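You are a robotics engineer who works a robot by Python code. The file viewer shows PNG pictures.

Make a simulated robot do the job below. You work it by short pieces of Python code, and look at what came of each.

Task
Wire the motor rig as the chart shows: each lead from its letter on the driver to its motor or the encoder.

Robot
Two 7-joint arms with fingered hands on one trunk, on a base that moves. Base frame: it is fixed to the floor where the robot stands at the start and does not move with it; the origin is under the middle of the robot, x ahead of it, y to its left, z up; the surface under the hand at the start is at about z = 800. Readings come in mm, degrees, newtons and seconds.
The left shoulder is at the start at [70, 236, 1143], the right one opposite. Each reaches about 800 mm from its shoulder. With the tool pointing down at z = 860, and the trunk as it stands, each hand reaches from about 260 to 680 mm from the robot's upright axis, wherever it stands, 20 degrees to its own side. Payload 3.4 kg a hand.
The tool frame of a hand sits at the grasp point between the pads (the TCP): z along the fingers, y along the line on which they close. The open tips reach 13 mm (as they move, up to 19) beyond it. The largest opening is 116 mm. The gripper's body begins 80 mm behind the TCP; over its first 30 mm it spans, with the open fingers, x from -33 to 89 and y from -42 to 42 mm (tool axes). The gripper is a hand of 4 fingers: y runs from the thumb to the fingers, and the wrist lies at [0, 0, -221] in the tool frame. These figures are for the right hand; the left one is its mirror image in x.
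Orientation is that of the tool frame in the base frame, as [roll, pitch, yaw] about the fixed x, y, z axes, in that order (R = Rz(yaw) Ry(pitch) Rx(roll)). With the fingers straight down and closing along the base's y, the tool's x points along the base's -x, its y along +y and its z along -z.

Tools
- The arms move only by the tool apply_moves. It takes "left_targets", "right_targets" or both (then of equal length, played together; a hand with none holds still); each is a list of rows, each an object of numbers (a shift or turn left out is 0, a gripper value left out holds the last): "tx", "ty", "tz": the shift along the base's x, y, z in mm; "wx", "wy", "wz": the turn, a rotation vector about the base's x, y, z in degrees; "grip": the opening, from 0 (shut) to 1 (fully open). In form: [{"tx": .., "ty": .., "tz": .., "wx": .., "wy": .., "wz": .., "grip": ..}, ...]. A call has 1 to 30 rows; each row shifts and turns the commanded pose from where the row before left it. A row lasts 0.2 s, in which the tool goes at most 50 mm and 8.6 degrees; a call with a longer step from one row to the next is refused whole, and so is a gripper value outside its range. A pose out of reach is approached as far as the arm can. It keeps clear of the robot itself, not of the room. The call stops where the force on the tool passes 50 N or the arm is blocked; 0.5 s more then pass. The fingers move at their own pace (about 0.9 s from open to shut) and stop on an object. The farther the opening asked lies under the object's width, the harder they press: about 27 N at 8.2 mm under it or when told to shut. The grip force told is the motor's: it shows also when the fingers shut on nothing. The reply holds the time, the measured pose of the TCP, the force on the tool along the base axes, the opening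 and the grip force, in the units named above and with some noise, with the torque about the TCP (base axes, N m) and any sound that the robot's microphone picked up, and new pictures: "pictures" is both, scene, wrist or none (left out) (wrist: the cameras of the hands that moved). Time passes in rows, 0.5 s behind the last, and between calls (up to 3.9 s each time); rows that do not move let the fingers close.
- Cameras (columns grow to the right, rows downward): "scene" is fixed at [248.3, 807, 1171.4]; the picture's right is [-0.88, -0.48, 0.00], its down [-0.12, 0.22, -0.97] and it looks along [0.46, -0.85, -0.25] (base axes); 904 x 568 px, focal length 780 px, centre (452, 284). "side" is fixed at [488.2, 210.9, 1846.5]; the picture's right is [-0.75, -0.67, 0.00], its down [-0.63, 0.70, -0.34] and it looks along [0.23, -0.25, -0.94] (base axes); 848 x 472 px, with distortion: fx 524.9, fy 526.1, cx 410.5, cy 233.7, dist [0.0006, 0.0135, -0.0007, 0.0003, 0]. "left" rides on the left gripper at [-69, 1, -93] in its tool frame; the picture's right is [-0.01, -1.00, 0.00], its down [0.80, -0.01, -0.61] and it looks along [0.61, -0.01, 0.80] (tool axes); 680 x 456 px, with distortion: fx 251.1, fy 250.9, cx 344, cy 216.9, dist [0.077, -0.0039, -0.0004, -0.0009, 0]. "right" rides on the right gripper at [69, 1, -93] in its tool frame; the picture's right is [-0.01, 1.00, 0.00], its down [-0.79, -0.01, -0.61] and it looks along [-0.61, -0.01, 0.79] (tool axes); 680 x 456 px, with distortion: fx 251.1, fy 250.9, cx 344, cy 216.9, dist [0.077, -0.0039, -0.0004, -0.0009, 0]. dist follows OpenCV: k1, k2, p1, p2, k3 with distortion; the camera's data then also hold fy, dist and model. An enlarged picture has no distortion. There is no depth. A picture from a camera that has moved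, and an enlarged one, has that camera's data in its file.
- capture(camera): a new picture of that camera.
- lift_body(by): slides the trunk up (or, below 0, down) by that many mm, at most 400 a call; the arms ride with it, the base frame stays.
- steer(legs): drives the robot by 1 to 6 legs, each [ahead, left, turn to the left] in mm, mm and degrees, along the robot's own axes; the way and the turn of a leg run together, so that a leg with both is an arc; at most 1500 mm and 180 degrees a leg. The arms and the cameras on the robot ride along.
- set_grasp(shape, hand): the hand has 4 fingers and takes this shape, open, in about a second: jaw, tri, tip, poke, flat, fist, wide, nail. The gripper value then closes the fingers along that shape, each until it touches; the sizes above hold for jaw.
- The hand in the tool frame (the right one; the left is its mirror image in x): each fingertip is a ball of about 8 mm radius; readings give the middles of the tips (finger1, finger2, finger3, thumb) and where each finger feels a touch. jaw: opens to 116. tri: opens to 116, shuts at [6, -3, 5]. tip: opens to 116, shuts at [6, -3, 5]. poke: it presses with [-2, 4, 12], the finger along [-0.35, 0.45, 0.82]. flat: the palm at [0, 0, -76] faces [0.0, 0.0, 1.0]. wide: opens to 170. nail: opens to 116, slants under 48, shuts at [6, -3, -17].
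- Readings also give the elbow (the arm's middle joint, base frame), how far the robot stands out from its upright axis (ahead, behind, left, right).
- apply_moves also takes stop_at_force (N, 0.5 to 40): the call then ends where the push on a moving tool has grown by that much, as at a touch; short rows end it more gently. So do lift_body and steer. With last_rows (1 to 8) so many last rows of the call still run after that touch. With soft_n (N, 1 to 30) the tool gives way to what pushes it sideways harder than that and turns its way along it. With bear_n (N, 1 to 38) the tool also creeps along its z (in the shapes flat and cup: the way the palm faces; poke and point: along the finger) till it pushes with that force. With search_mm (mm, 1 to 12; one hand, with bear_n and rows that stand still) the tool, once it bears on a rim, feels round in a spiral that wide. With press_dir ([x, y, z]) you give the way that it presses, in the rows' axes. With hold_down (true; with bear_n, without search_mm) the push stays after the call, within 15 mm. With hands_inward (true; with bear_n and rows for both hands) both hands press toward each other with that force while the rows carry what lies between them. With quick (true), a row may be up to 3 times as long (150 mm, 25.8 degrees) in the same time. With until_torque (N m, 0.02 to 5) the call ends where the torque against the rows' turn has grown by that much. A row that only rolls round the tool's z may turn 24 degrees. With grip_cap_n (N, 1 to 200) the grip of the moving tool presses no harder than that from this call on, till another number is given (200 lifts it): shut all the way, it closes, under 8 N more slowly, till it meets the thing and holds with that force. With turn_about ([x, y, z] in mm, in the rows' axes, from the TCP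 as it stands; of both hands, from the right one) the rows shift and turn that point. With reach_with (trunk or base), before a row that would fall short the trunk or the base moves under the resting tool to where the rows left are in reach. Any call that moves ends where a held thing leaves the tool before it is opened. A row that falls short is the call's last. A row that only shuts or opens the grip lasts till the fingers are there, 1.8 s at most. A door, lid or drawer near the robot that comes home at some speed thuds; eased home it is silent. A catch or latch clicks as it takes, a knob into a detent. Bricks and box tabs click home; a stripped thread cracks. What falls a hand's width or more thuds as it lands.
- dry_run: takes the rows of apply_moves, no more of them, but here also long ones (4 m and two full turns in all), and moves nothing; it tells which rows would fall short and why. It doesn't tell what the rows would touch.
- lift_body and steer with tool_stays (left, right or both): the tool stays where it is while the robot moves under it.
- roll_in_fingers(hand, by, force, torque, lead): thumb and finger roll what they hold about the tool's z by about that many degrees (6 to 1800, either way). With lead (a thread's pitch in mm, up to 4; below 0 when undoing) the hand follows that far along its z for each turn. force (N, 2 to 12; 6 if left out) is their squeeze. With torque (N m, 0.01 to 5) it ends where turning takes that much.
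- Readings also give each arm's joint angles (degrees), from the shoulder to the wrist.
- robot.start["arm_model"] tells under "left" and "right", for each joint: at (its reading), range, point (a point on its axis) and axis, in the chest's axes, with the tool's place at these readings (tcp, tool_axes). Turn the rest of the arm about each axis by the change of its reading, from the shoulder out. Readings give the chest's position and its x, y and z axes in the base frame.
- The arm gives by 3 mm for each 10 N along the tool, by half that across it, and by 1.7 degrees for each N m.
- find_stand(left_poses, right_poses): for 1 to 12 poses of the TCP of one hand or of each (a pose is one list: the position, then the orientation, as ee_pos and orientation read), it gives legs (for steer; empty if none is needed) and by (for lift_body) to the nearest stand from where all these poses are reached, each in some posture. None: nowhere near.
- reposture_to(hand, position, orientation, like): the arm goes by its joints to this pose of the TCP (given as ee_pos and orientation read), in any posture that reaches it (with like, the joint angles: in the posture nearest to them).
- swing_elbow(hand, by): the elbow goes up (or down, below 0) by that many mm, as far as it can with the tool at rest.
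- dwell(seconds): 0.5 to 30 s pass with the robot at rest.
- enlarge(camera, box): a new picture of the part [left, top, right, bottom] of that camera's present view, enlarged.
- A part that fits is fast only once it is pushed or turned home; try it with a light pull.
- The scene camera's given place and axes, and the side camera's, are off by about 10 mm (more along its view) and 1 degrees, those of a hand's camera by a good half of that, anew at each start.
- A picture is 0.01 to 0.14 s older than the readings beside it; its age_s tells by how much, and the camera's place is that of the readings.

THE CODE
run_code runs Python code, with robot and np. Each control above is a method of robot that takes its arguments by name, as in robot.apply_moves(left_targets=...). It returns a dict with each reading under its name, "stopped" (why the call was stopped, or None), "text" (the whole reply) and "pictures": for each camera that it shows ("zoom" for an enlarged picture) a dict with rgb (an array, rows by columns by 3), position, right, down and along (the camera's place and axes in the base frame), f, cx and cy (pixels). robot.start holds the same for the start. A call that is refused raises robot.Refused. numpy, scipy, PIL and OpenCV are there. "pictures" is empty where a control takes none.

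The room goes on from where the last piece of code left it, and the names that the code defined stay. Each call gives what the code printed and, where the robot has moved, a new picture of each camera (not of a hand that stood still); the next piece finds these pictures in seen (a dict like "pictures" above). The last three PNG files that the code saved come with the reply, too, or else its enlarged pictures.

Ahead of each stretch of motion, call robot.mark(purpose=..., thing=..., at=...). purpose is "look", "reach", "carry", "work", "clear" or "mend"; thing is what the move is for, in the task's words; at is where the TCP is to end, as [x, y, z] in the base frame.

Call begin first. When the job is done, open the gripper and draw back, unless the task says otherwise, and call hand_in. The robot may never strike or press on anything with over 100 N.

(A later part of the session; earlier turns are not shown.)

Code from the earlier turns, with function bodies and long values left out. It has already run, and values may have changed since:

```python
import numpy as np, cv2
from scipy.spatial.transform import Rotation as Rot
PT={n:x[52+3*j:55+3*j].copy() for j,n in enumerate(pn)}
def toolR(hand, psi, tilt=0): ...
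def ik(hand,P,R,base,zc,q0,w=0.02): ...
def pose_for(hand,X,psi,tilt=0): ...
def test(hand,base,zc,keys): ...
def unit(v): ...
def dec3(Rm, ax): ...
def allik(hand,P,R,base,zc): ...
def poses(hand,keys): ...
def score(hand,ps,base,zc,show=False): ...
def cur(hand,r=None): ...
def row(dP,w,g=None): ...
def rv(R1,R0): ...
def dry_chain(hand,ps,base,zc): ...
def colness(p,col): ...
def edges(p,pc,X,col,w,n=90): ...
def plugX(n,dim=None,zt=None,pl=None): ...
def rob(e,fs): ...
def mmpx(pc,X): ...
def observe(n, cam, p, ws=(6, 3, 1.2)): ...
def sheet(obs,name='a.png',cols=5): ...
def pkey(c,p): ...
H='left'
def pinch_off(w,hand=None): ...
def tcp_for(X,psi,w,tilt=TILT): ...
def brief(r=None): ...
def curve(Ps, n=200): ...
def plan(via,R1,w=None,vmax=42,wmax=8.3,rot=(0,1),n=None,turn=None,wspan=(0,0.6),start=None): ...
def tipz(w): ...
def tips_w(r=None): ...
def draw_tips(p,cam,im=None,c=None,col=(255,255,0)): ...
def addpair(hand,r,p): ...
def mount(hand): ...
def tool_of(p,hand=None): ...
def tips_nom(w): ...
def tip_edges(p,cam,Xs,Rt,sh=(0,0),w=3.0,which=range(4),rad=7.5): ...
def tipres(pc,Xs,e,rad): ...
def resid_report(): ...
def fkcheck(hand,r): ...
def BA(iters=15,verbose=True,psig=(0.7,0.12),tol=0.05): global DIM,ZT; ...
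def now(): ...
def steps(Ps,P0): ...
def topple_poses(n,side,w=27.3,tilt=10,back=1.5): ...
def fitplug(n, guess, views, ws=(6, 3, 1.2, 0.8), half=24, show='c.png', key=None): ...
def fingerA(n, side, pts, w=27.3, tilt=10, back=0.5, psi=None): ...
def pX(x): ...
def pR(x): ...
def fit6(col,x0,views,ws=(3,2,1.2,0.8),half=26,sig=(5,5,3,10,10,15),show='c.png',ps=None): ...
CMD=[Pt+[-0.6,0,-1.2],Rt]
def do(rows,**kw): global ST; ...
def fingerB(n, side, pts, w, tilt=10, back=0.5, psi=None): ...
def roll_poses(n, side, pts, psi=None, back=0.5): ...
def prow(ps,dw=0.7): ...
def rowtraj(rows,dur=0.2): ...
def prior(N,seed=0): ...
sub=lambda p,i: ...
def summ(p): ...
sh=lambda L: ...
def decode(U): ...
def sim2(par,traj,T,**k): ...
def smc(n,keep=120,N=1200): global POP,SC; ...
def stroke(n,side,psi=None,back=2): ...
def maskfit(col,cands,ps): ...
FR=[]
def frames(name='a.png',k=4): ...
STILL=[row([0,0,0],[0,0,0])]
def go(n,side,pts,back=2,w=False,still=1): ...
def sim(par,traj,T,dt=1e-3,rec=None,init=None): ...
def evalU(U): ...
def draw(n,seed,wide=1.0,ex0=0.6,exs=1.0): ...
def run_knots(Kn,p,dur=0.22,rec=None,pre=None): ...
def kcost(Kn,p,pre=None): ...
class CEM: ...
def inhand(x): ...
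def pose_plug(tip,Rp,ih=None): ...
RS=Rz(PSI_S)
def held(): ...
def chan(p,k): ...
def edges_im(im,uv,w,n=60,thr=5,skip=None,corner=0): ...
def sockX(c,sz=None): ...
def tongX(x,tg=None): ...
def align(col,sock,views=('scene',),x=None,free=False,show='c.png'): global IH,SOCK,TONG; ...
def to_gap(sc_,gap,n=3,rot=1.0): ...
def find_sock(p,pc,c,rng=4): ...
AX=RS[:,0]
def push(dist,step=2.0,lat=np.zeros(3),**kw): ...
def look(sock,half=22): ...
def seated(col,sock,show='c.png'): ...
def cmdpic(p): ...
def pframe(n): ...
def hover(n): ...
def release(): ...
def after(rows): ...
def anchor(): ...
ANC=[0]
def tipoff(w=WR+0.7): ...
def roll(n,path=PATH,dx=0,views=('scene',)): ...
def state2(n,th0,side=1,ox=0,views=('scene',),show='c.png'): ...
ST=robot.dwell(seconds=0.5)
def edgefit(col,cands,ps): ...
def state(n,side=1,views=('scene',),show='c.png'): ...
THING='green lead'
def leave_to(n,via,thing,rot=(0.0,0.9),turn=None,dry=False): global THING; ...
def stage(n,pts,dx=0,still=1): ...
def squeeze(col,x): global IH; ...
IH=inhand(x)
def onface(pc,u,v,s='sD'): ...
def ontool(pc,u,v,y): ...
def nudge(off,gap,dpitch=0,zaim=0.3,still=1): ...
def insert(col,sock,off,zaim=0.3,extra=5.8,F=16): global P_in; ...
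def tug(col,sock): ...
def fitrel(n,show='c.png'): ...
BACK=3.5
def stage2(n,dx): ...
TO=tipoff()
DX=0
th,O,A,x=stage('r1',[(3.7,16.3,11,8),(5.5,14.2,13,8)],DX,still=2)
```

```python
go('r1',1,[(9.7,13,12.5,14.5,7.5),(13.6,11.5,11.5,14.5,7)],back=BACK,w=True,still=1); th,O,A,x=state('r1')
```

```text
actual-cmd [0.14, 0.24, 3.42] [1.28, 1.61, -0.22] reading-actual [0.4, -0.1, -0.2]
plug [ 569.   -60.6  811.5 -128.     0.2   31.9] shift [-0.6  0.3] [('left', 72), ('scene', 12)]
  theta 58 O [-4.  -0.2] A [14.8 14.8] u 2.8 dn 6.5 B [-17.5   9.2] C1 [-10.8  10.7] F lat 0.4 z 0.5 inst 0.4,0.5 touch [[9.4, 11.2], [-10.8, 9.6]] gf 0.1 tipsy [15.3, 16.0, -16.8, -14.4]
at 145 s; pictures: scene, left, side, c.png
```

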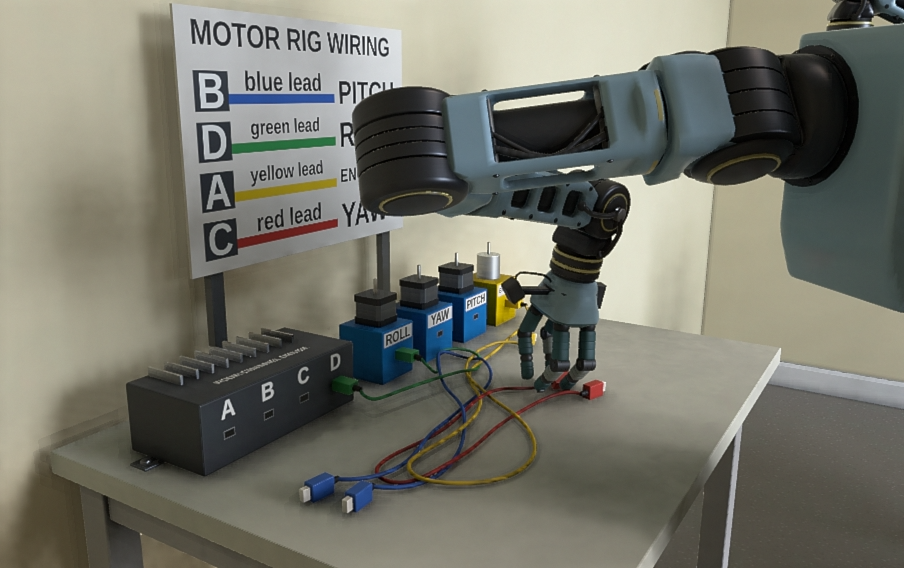

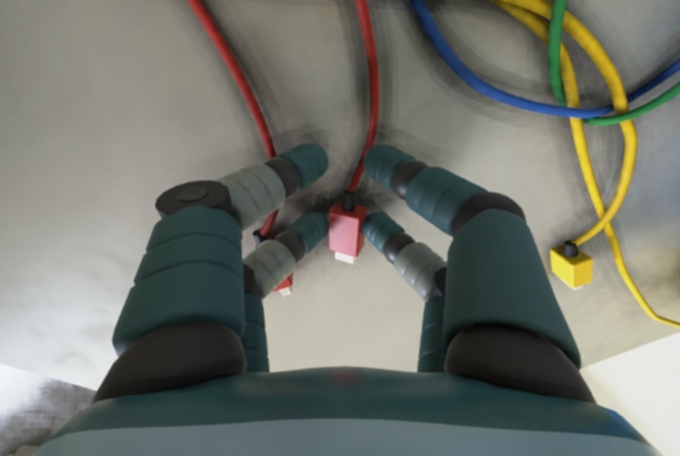

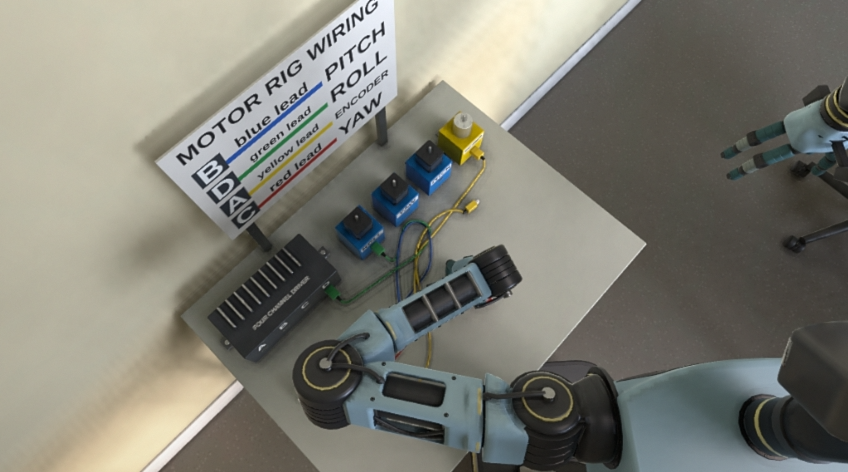

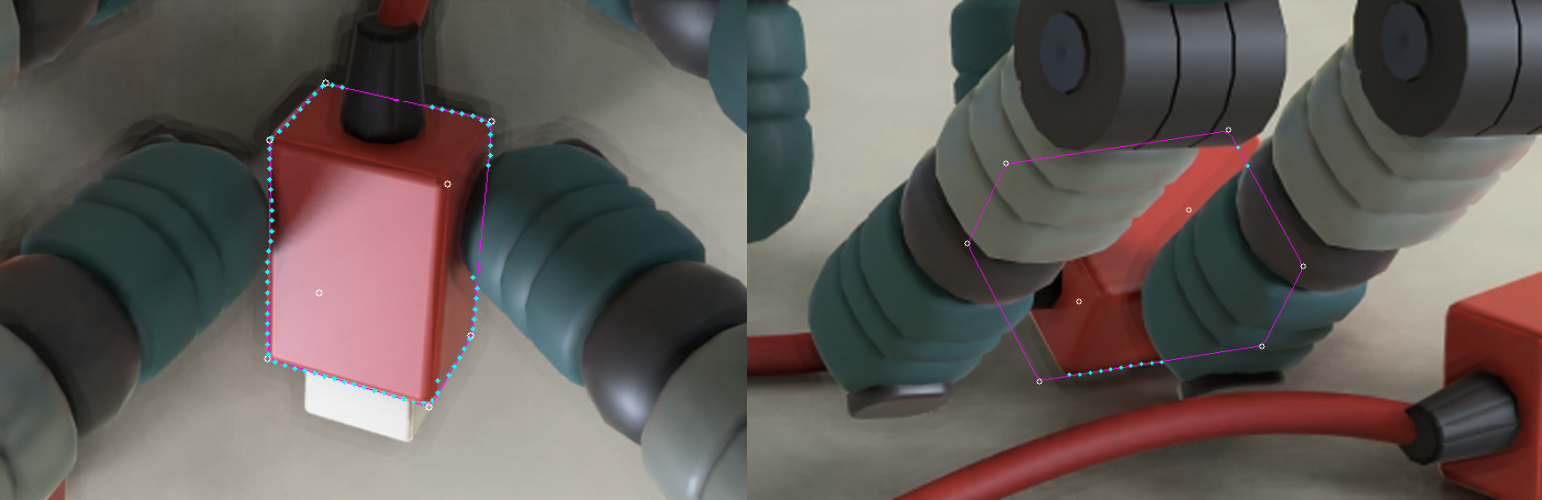

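```python
th,O,A,x=state('r1'); print(ST['text'][:900])
```

```text
plug [ 569.   -60.6  811.5 -128.     0.2   31.8] shift [-0.5  0.4] [('left', 72), ('scene', 12)]
  theta 58 O [-4.  -0.1] A [14.8 14.8] u 2.8 dn 6.5 B [-17.5   9.2] C1 [-10.8  10.7] F lat 0.4 z 0.5 inst 0.4,0.5 touch [[9.4, 11.2], [-10.8, 9.6]] gf 0.1 tipsy [15.3, 16.0, -16.8, -14.4]
clock: 145.3
left_ee_pos: [579.8, -41.8, 820.6]
left_orientation: [-170.4, 6.9, -125.7]
left_force: [0.4, -0.2, 0.5]
left_moment: [-0.03, 0.0, 0.02]
left_width: 14.9
left_grip_force: 0.1
left_shape: jaw
left_fingertips: [[-19.4, 15.3, 4.8], [18.9, 16.0, 5.1], [18.7, -16.8, 4.9], [-18.9, -14.4, 5.0]]
left_touch: [-, [19.2, 9.3, 5.8], [19.6, -10.8, 7.5], -]
left_joint angles: [60.1, 81.6, -85.0, 141.6, -123.7, 82.2, 73.7]
left_elbow: [595.0, 249.5, 1109.1]
right_ee_pos: [308.5, -454.5, 1094.7]
right_orientation: [179.9, -0.1, 134.3]
right_force: [0.3, -0.6, -0.2]
right_moment: [0.0, 0.0, 0.01]
right_width: 116.0
right_grip_force: 0.1
right_shape: jaw
right_fingertips: [[19.1, 66.2, 5.3], [-18.9, 65.6, 5.1], [-19.2, -66.0, 5.8], [19.6, -66.0, 4.1]]
right_joint angles: [97.8, 47.0, -68.0, 103.7, -77.3, 115.4, 150.7]
right_elbow: [36.7, -494.9, 1182.1]
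left joints allow a turn about the tool'
at 145 s; pictures: c.png
```

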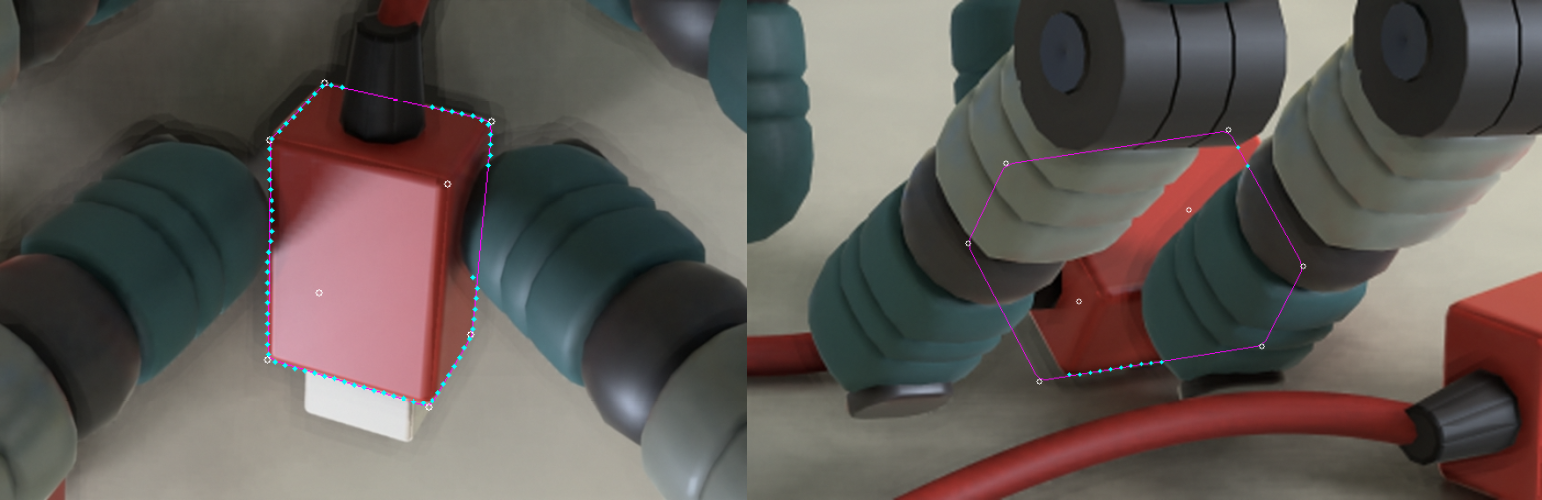

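```python
go('r1',1,[(13.3,9.5,9,14.5,7),(13.2,7.8,6.5,14.5,7)],back=BACK,still=1); th,O,A,x=state('r1')
```

```text
actual-cmd [-1.04, 1.0, 2.44] [1.26, 1.53, -0.13] reading-actual [1.1, 0.7, 0.3]
plug [ 565.9  -58.1  810.1 -129.9    3.9   13.8] shift [ 0.2 -0.1] [('left', 83), ('scene', 17)]
  theta 76 O [-10.9   0.2] A [12.   9.6] u 3.7 dn 7.0 B [-19.6   7.2] C1 [-14.   12.6] F lat -0.1 z 2.5 inst -0.1,2.5 touch [[5.2, 7.6], [-15.0, 5.6]] gf 0.2 tipsy [15.8, 16.0, -15.7, -16.1]
at 148 s; pictures: scene, left, side, c.png
```

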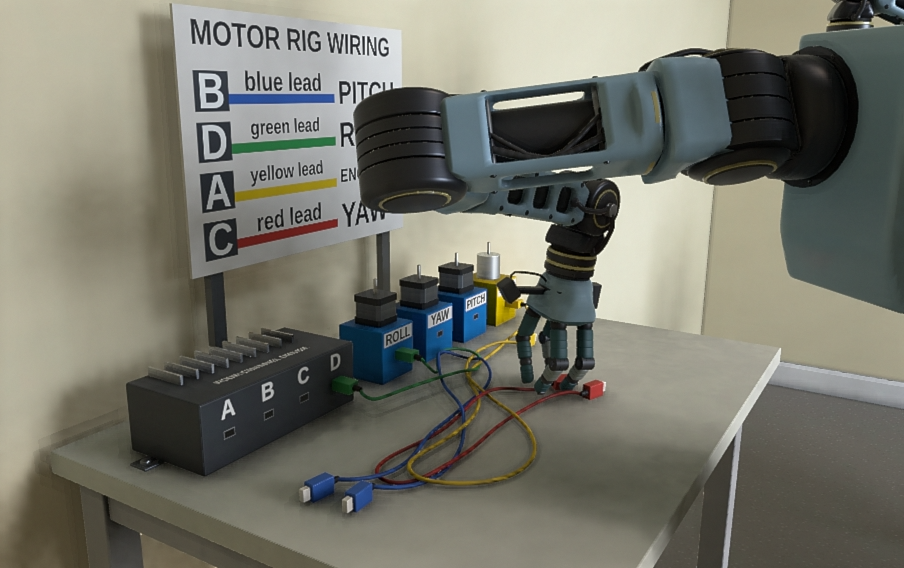

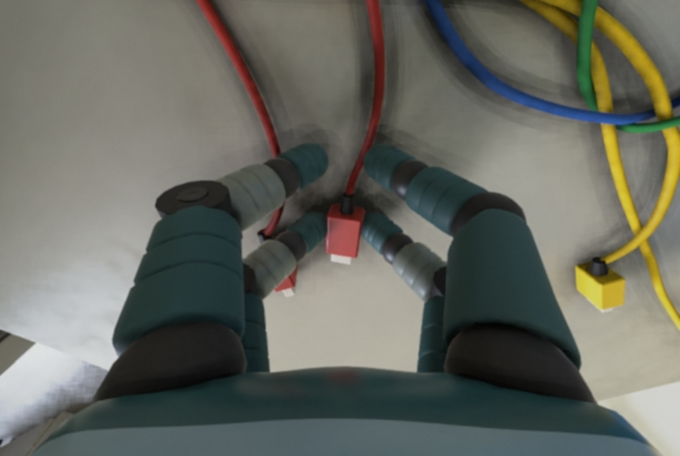

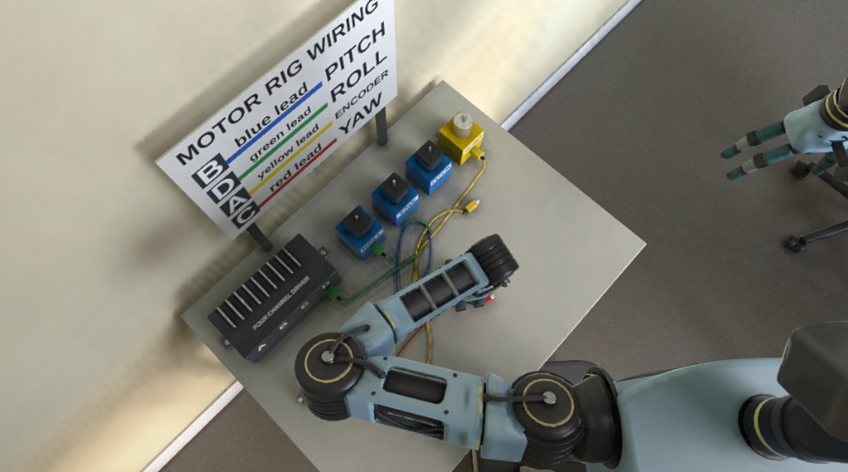

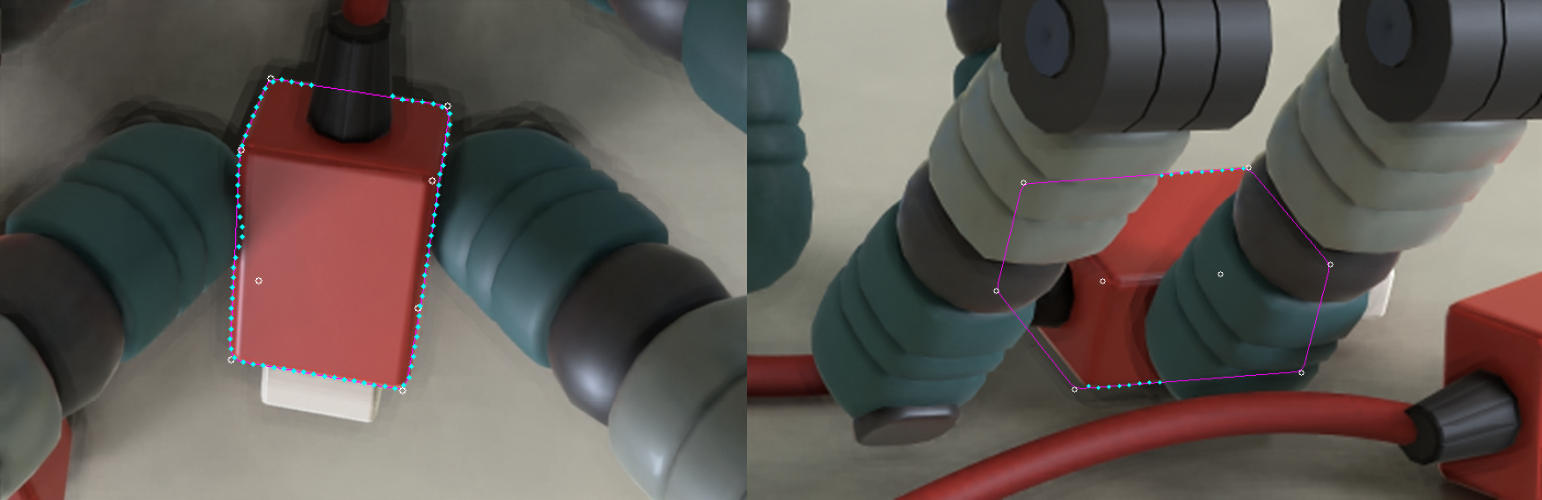

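```python
x=squeeze('red',x)
P,R=pose_plug(PT['sYAW']-AX*16,RS); P0=CMD[0].copy(); print(P0,P)
via=[P0+[1,0,28],P0+[35,-15,62],P+[-45,-8,42],P+[-10,0,14],P]
rows=plan(via,R,start=CMD,rot=(0.1,0.85)); print(len(rows))
d=robot.dry_run(left_targets=rows); print(d['text'][:600])
```

```text
actual-cmd [-1.42, 1.64, 3.14] [1.27, 1.57, -0.15] reading-actual [1.9, -0.4, -0.8]
t 148.9 stopped None | tcp [579.8 -40.8 817.4] ori [-175.5, 7.1, -126.1] | pinch [569.3 -55.4 810.8] w 3.3 gf 20.1 F [0.0, 0.1, 0.2] M [-0.01, 0.03, -0.01]
  q [65.9, 79.8, -89.4, 138.0, -117.2, 83.1, 70.9] elbow [602.1, 241.1, 1110.5] tips [[-19.5, 6.1, 3.5], [19.1, 13.9, 3.9], [18.2, -13.4, 4.8], [-19.2, -3.9, 2.9]]
   ['left_mean force: [-0.02, -0.26, 1.47]', 'left_touch: [-, [19.3, 8.5, 4.3], [17.5, -8.4, 5.2], -]', "left joints allow a turn about the tool's z of: [240.0, -100.0]"]
plug [ 565.5  -57.6  811.4 -128.7    6.2    9.1] shift [0.7 0.8] [('left', 75), ('scene', 32)]
[21.9  0.2  4.2] [4.9 1.1 2.4]
[579.3 -42.  815.1] [698.8 -86.5 839.9]
23
every row is in reach
left fingertips at the last pose, as now bent (base frame): [[679.0, -92.0, 839.0], [717.0, -100.0, 839.0], [718.0, -73.0, 836.0], [679.0, -82.0, 839.0]]
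at 149 s; pictures: scene, left, side, c.png
```

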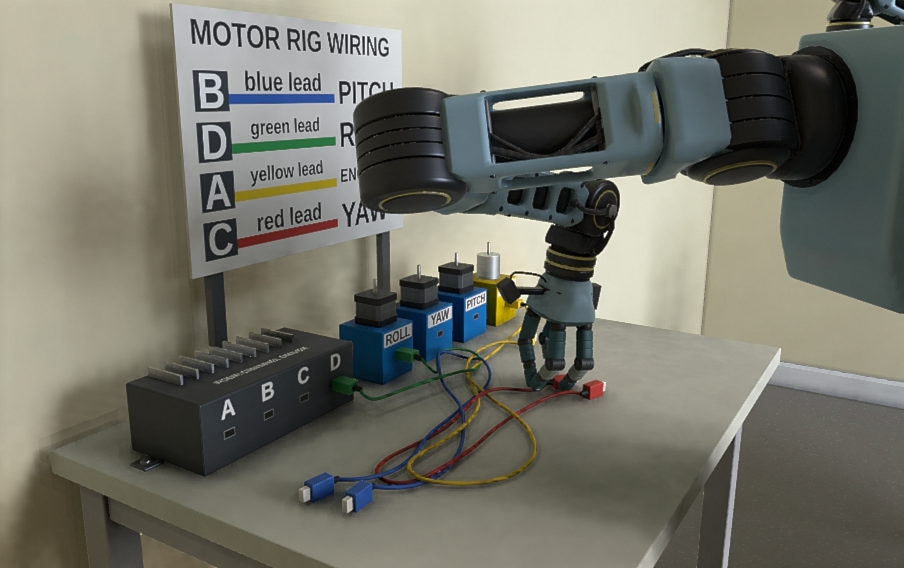

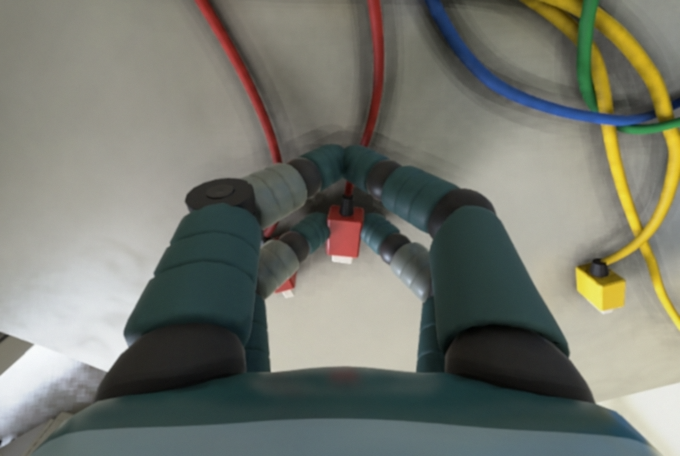

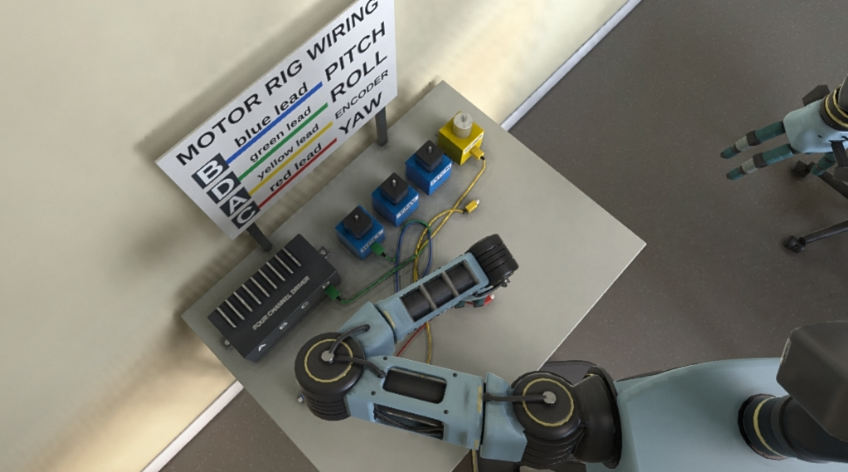

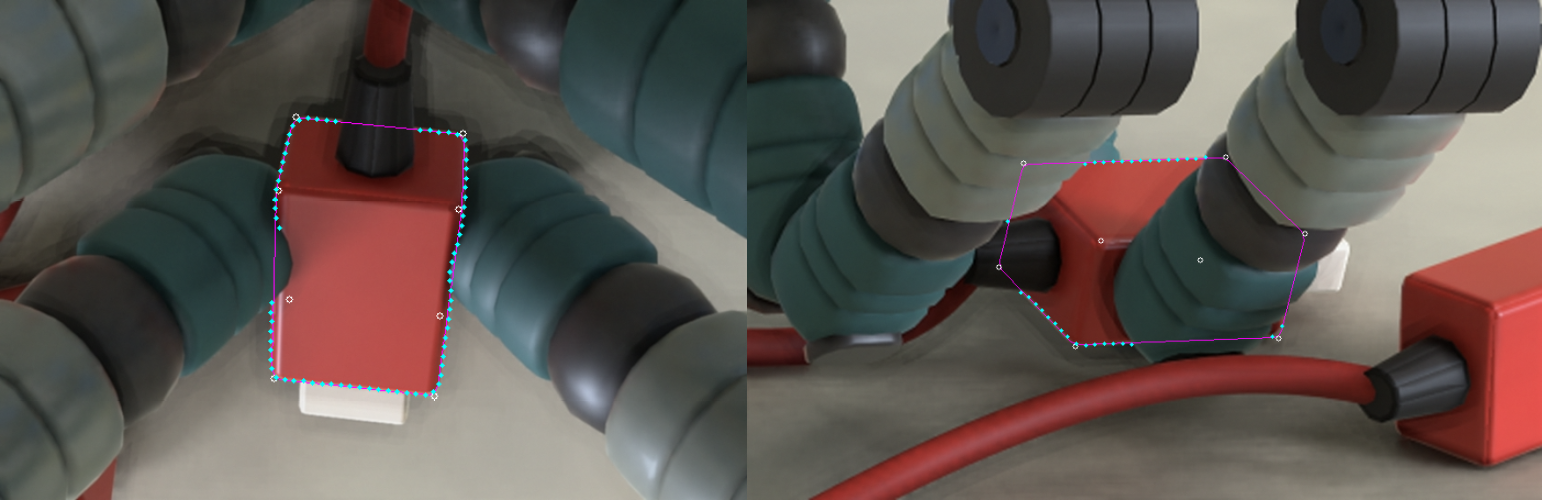

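```python
def rebase():
    P,R=now(); P2,R2=cur(H); CMD[0]=(P+P2)/2; CMD[1]=Rot.from_rotvec(np.radians(rv(R2,R)/2)).as_matrix()@R; ANC[0]=1
def ih_pred(): return (np.array([IH[0][0]+0.8,0,IH[0][2]+1.3]),Rot.from_rotvec(np.radians([0.7,6.0,0])).as_matrix()@np.diag([1,-1,-1.]))
rebase()
P,R=pose_plug(PT['sYAW']-AX*16,RS,ih_pred()); P0=CMD[0].copy()
via=[P0+[1,0,28],P0+[35,-15,62],P+[-45,-8,42],P+[-10,0,14],P]
rows=plan(via,R,start=CMD,rot=(0.1,0.85))
d=robot.dry_run(left_targets=rows); print(len(rows),d['text'][:200])
if d['text'].startswith('every'):
    robot.mark(purpose='carry',thing=THING,at=P.round().tolist())
    do(rows+STILL*2); brief()
    x=fit6('red',held(),['left','scene'],show=None); IH=inhand(x); print(IH[0],rv(IH[1],np.diag([1,-1,-1.])))
    x,sc_,off=align('red','sYAW')
```

```text
23 every row is in reach
left fingertips at the last pose, as now bent (base frame): [[679.0, -91.0, 841.0], [716.0, -101.0, 837.0], [717.0, -73.0, 836.0], [679.0, -82.0, 841.0]]
actual-cmd [-1.0, 0.47, -0.49] [-0.03, 0.14, 0.05] reading-actual [0.4, -0.4, -1.3]
t 154.8 stopped None | tcp [698.  -86.  841.3] ori [179.3, 6.2, -3.0] | pinch [716.  -87.2 835. ] w 3.3 gf 20.4 F [-0.5, -0.1, -0.8] M [0.01, -0.01, 0.0]
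  q [68.6, 71.2, -78.4, 101.7, -92.5, 83.9, 162.5] elbow [621.1, 203.3, 1106.8] tips [[-19.5, 6.1, 3.5], [19.1, 13.9, 3.9], [18.2, -13.4, 4.8], [-19.2, -3.9, 2.9]]
   ['left_mean force: [0.25, 0.18, -0.04]', 'left_touch: [-, [19.3, 9.7, 3.8], [18.3, -9.6, 4.2], -]', "left joints allow a turn about the tool's z of: [330.0, -10.0]"]
plug [718.9 -86.9 835.7  -5.    4.1   2.5] shift [-0.1  0.2] [('left', 76), ('scene', 46)]
[22.   0.1  4.5] [3.4 2.  2. ]
plug [719.  -86.8 836.   -4.9   3.5   2.6] socket [757.2 -89.2 835.6] tip-socket [-17.43, -0.36, -0.87] shift [-0.1  0.4] n [[75, 27, 54], [46, 23, 56]] sc [24, 21] sizes [13.15, 7.12, 8.11, 12.03, 5.84]
at 155 s; pictures: scene, left, side, c.png
```

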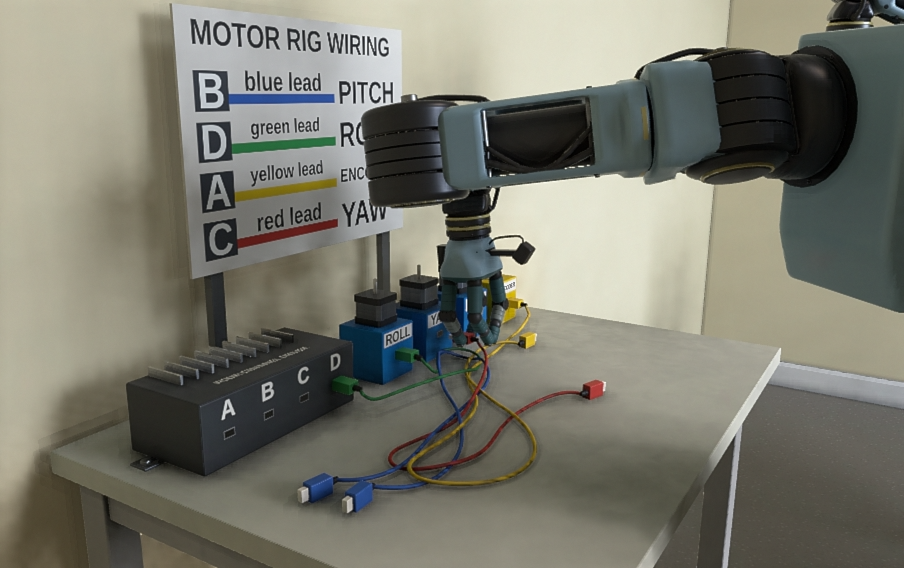

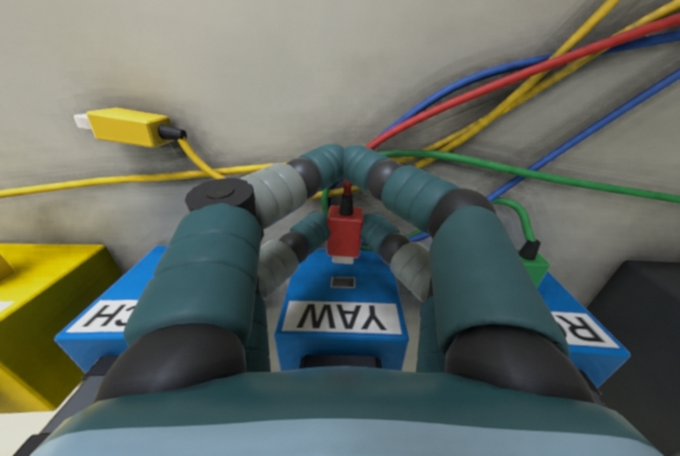

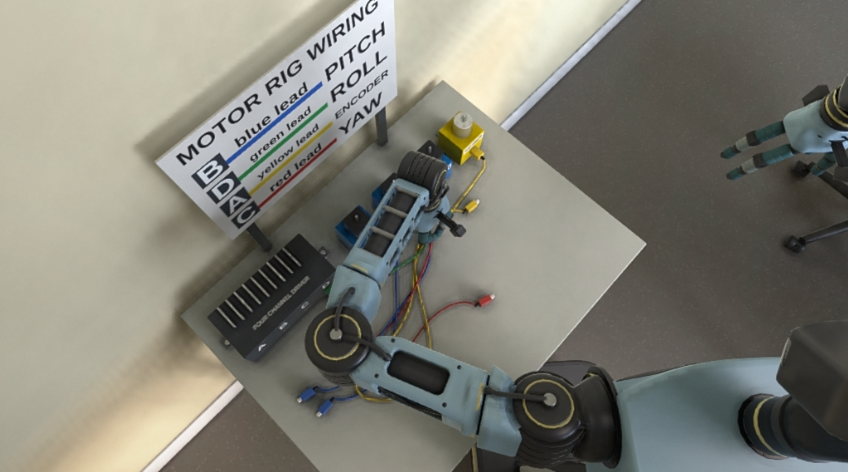

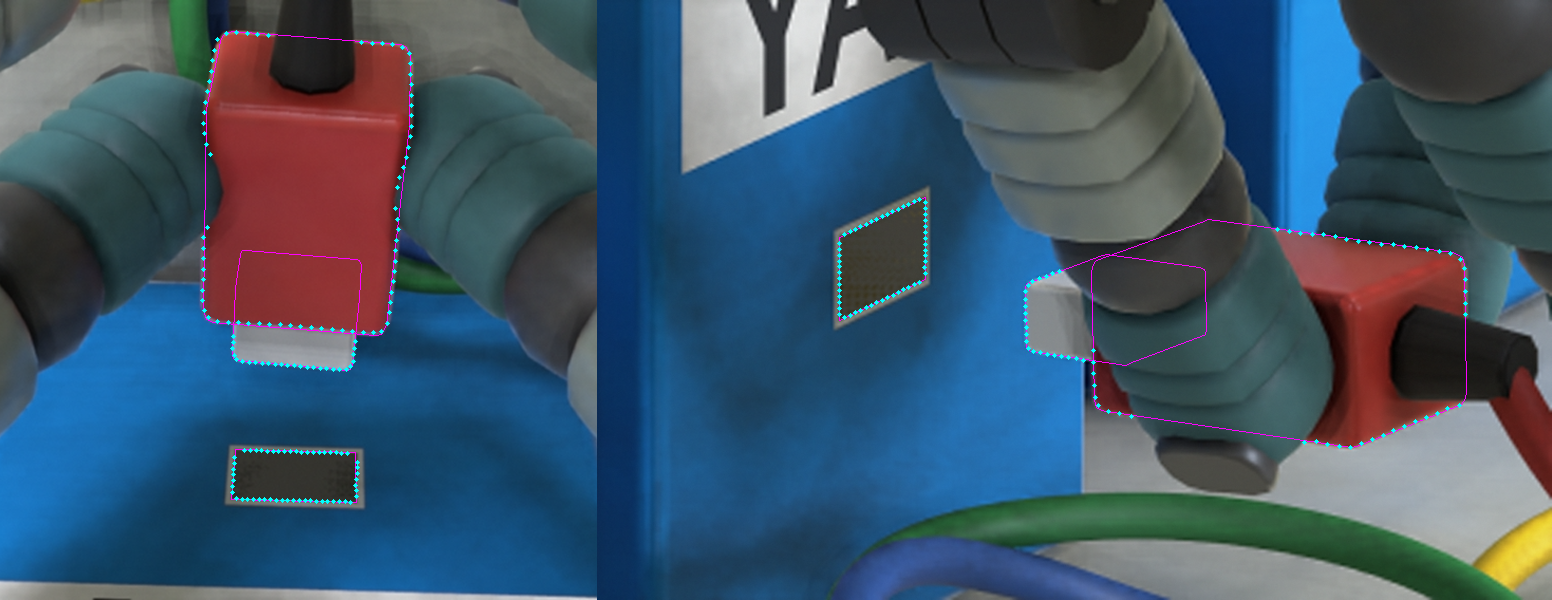

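```python
rows,P=to_gap(sc_+[0,0,0.3],3.0); robot.mark(purpose='carry',thing=THING,at=P.round().tolist())
do(rows+STILL*2); brief()
x,sc_,off=align('red','sYAW')
```

```text
actual-cmd [-0.23, -0.28, 0.35] [0.16, 0.26, -0.02] reading-actual [1.1, -1.5, 0.7]
t 156.0 stopped None | tcp [713.5 -89.4 842.7] ori [176.8, 2.9, -1.2] | pinch [731.9 -90.3 837.4] w 3.3 gf 19.6 F [0.3, 0.2, -0.4] M [-0.03, 0.01, 0.03]
  q [68.0, 72.6, -77.9, 101.9, -94.5, 80.1, 163.3] elbow [616.7, 208.4, 1107.9] tips [[-19.5, 6.1, 3.5], [19.1, 13.9, 3.9], [18.2, -13.4, 4.8], [-19.2, -3.9, 2.9]]
   ['left_mean force: [0.16, 0.15, -0.05]', 'left_touch: [-, [19.6, 9.2, 4.5], [16.9, -8.8, 4.9], -]', "left joints allow a turn about the tool's z of: [330.0, 0.0]"]
plug [734.1 -88.8 836.7  -3.1   0.2  -0.4] socket [756.  -88.7 835.7] tip-socket [-1.05, -1.3, 0.91] shift [-0.8  0.1] n [[75, 27, 25], [47, 22, 28]] sc [9, 11] sizes [13.15, 7.12, 8.11, 12.03, 5.84]
at 156 s; pictures: scene, left, side, c.png
```

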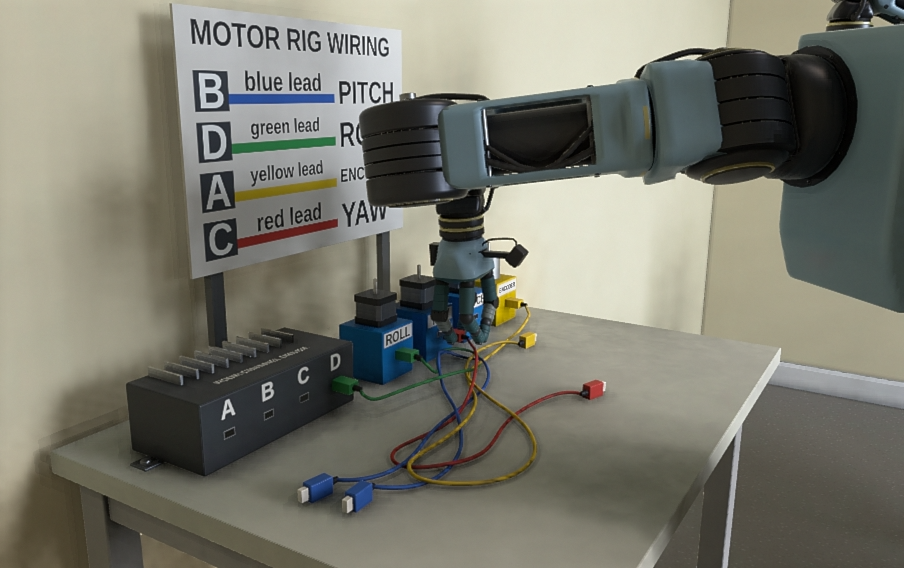

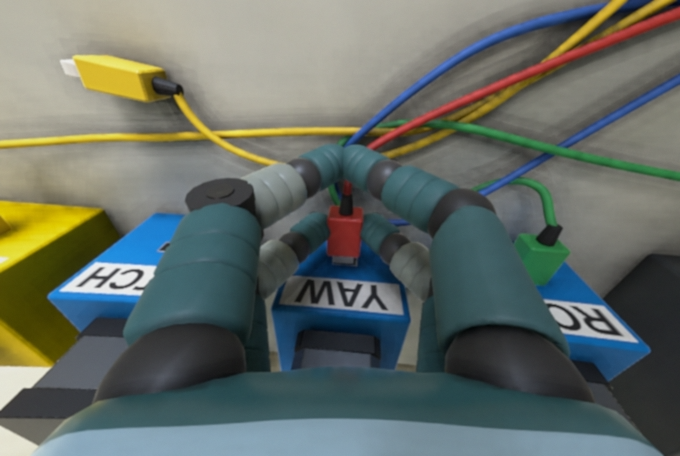

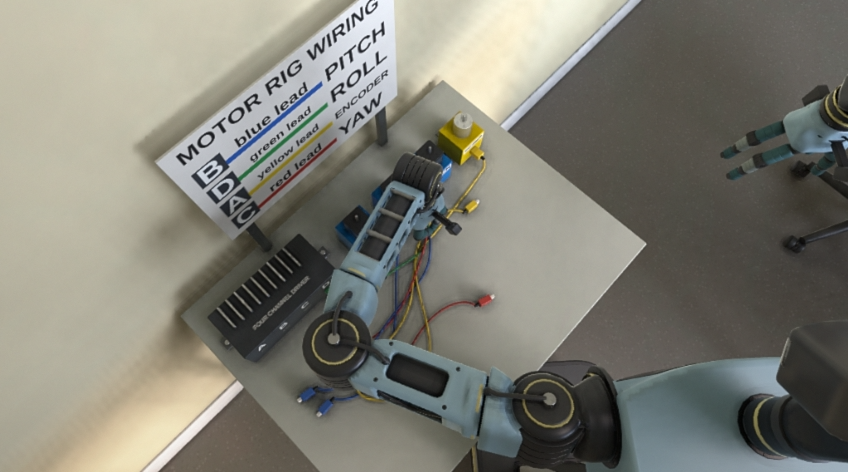

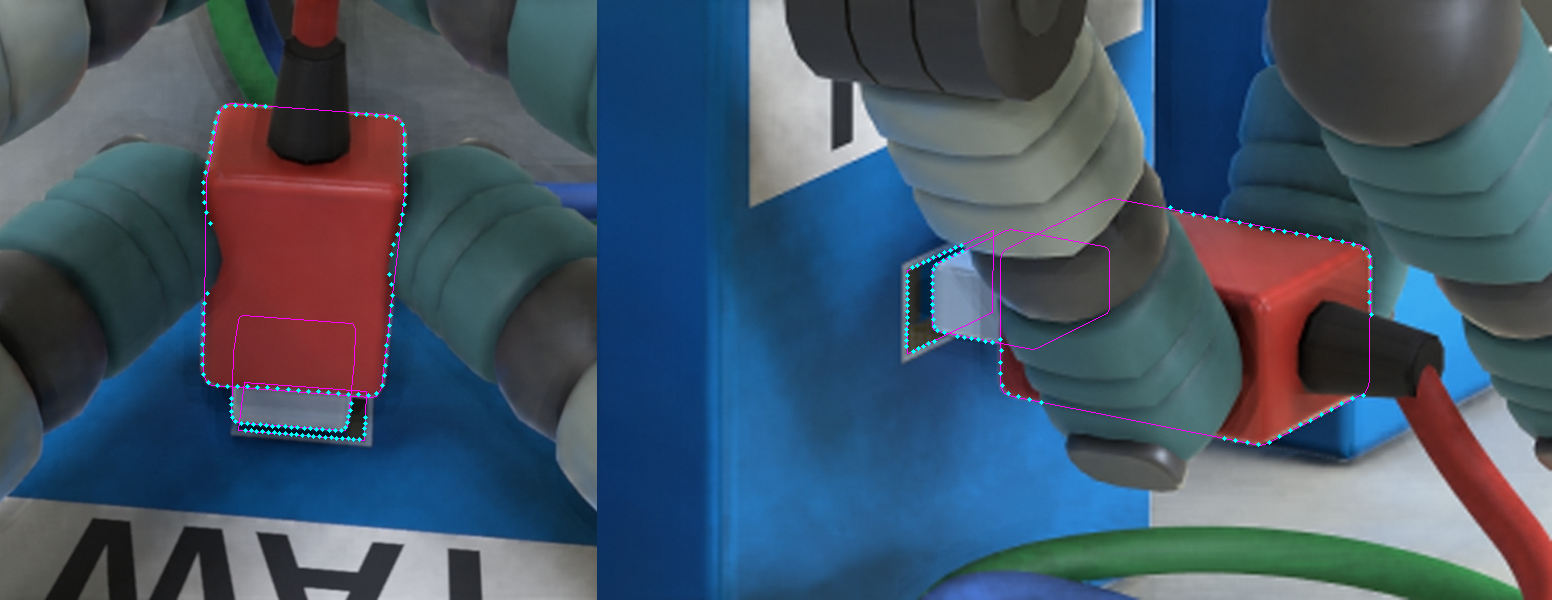

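```python
do([row(-RS@((off-[0,0,0.25])*[0,1,1]),[0,0,0])]+STILL)
x,sc_,off=align('red','sYAW',show='a.png')
if abs(off[1])<0.6 and abs(off[2]-0.2)<0.6: d=insert('red','sYAW',off,zaim=0.2)
```

```text
actual-cmd [0.09, -0.38, 0.28] [0.03, 0.22, 0.09] reading-actual [0.9, -0.1, 0.6]
plug [734.3 -87.4 836.2  -2.8   0.1  -0.5] socket [756.6 -88.6 834.8] tip-socket [-1.45, 0.07, 1.38] shift [-0.3 -0.7] n [[76, 27, 3], [48, 23, 24]] sc [8, 10] sizes [13.15, 7.12, 8.11, 12.03, 5.84]
at 157 s; pictures: scene, side, a.png
```

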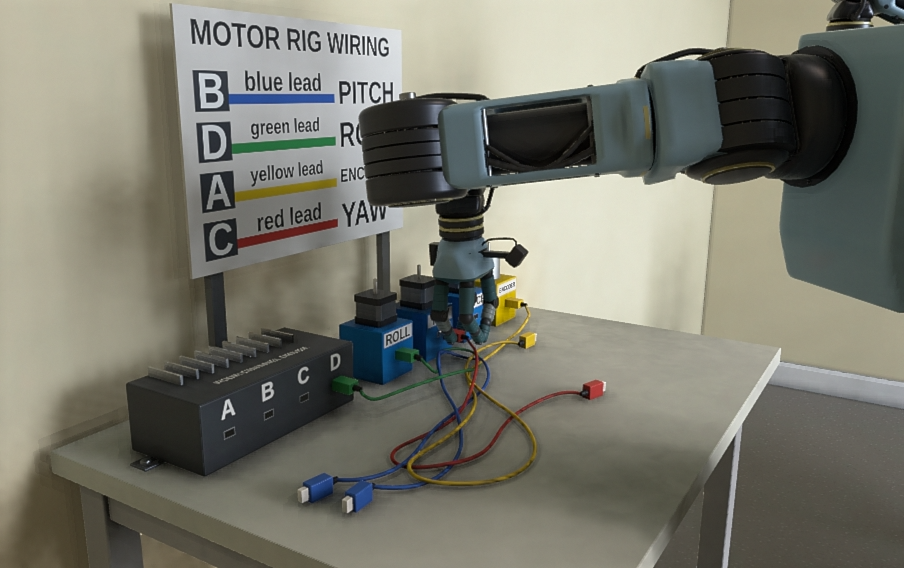

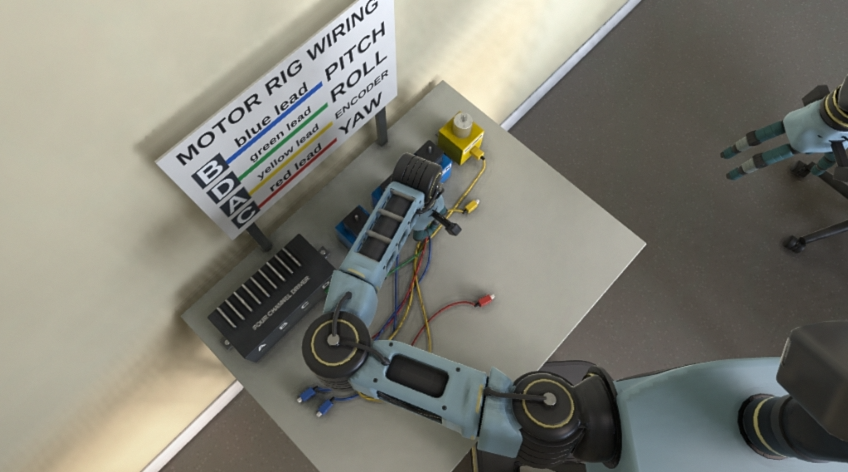

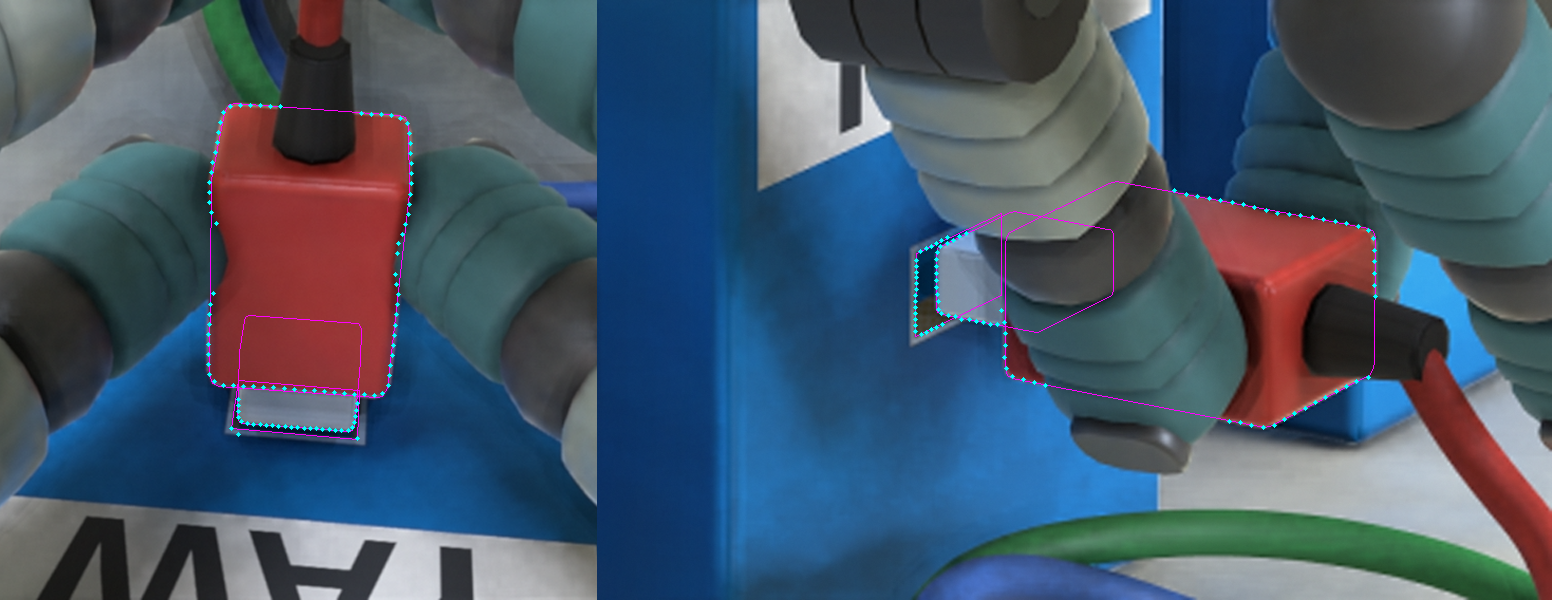

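```python
do([row(-RS@((off-[0,0,0.25])*[0,1,1]),[0,0,0])]+STILL)
x,sc_,off=align('red','sYAW',show='a.png')
if abs(off[1])<0.6 and abs(off[2]-0.1)<0.6: d=insert('red','sYAW',off,zaim=0.1)
```

```text
actual-cmd [-0.27, -1.81, 0.73] [0.1, 0.19, -0.01] reading-actual [0.3, 0.2, -1.9]
plug [734.  -89.  835.4  -2.8   0.1  -0.4] socket [756.7 -90.4 835.3] tip-socket [-1.77, 0.25, 0.02] shift [-1.2  0.3] n [[76, 27, 6], [47, 23, 23]] sc [10, 8] sizes [13.15, 7.12, 8.11, 12.03, 5.84]
actual-cmd [-4.71, -1.4, -0.75] [0.18, 0.36, -0.1] reading-actual [-1.5, 0.9, 0.1]
t 159.7 stopped None | tcp [722.1 -87.9 839.3] ori [176.8, 3.1, -1.3] | pinch [740.5 -88.8 834. ] w 3.3 gf 20.3 F [-11.4, 1.5, 1.8] M [-0.01, 0.04, -0.01]
  q [67.9, 71.4, -77.7, 98.5, -94.2, 80.2, 160.8] elbow [619.3, 202.4, 1105.9] tips [[-19.5, 6.1, 3.5], [19.1, 13.9, 3.9], [18.2, -13.4, 4.8], [-19.2, -3.9, 2.9]]
   ['left_mean force: [-10.26, 1.57, 1.36]', 'left_touch: [-, [19.0, 8.4, 3.6], [18.7, -8.5, 5.0], -]', "left joints allow a turn about the tool's z of: [330.0, -10.0]", 'heard: snap']
short by [-1.3  0.1  1.4]
plug [744.2 -89.6 834.3  -3.1  -1.8  -0. ] shift [-0.5 -0. ] [('left', 78), ('scene', 47)]
front face - socket [-0.4 -1.1 -0.6]
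at 160 s; pictures: scene, left, side, a.png, c.png
```

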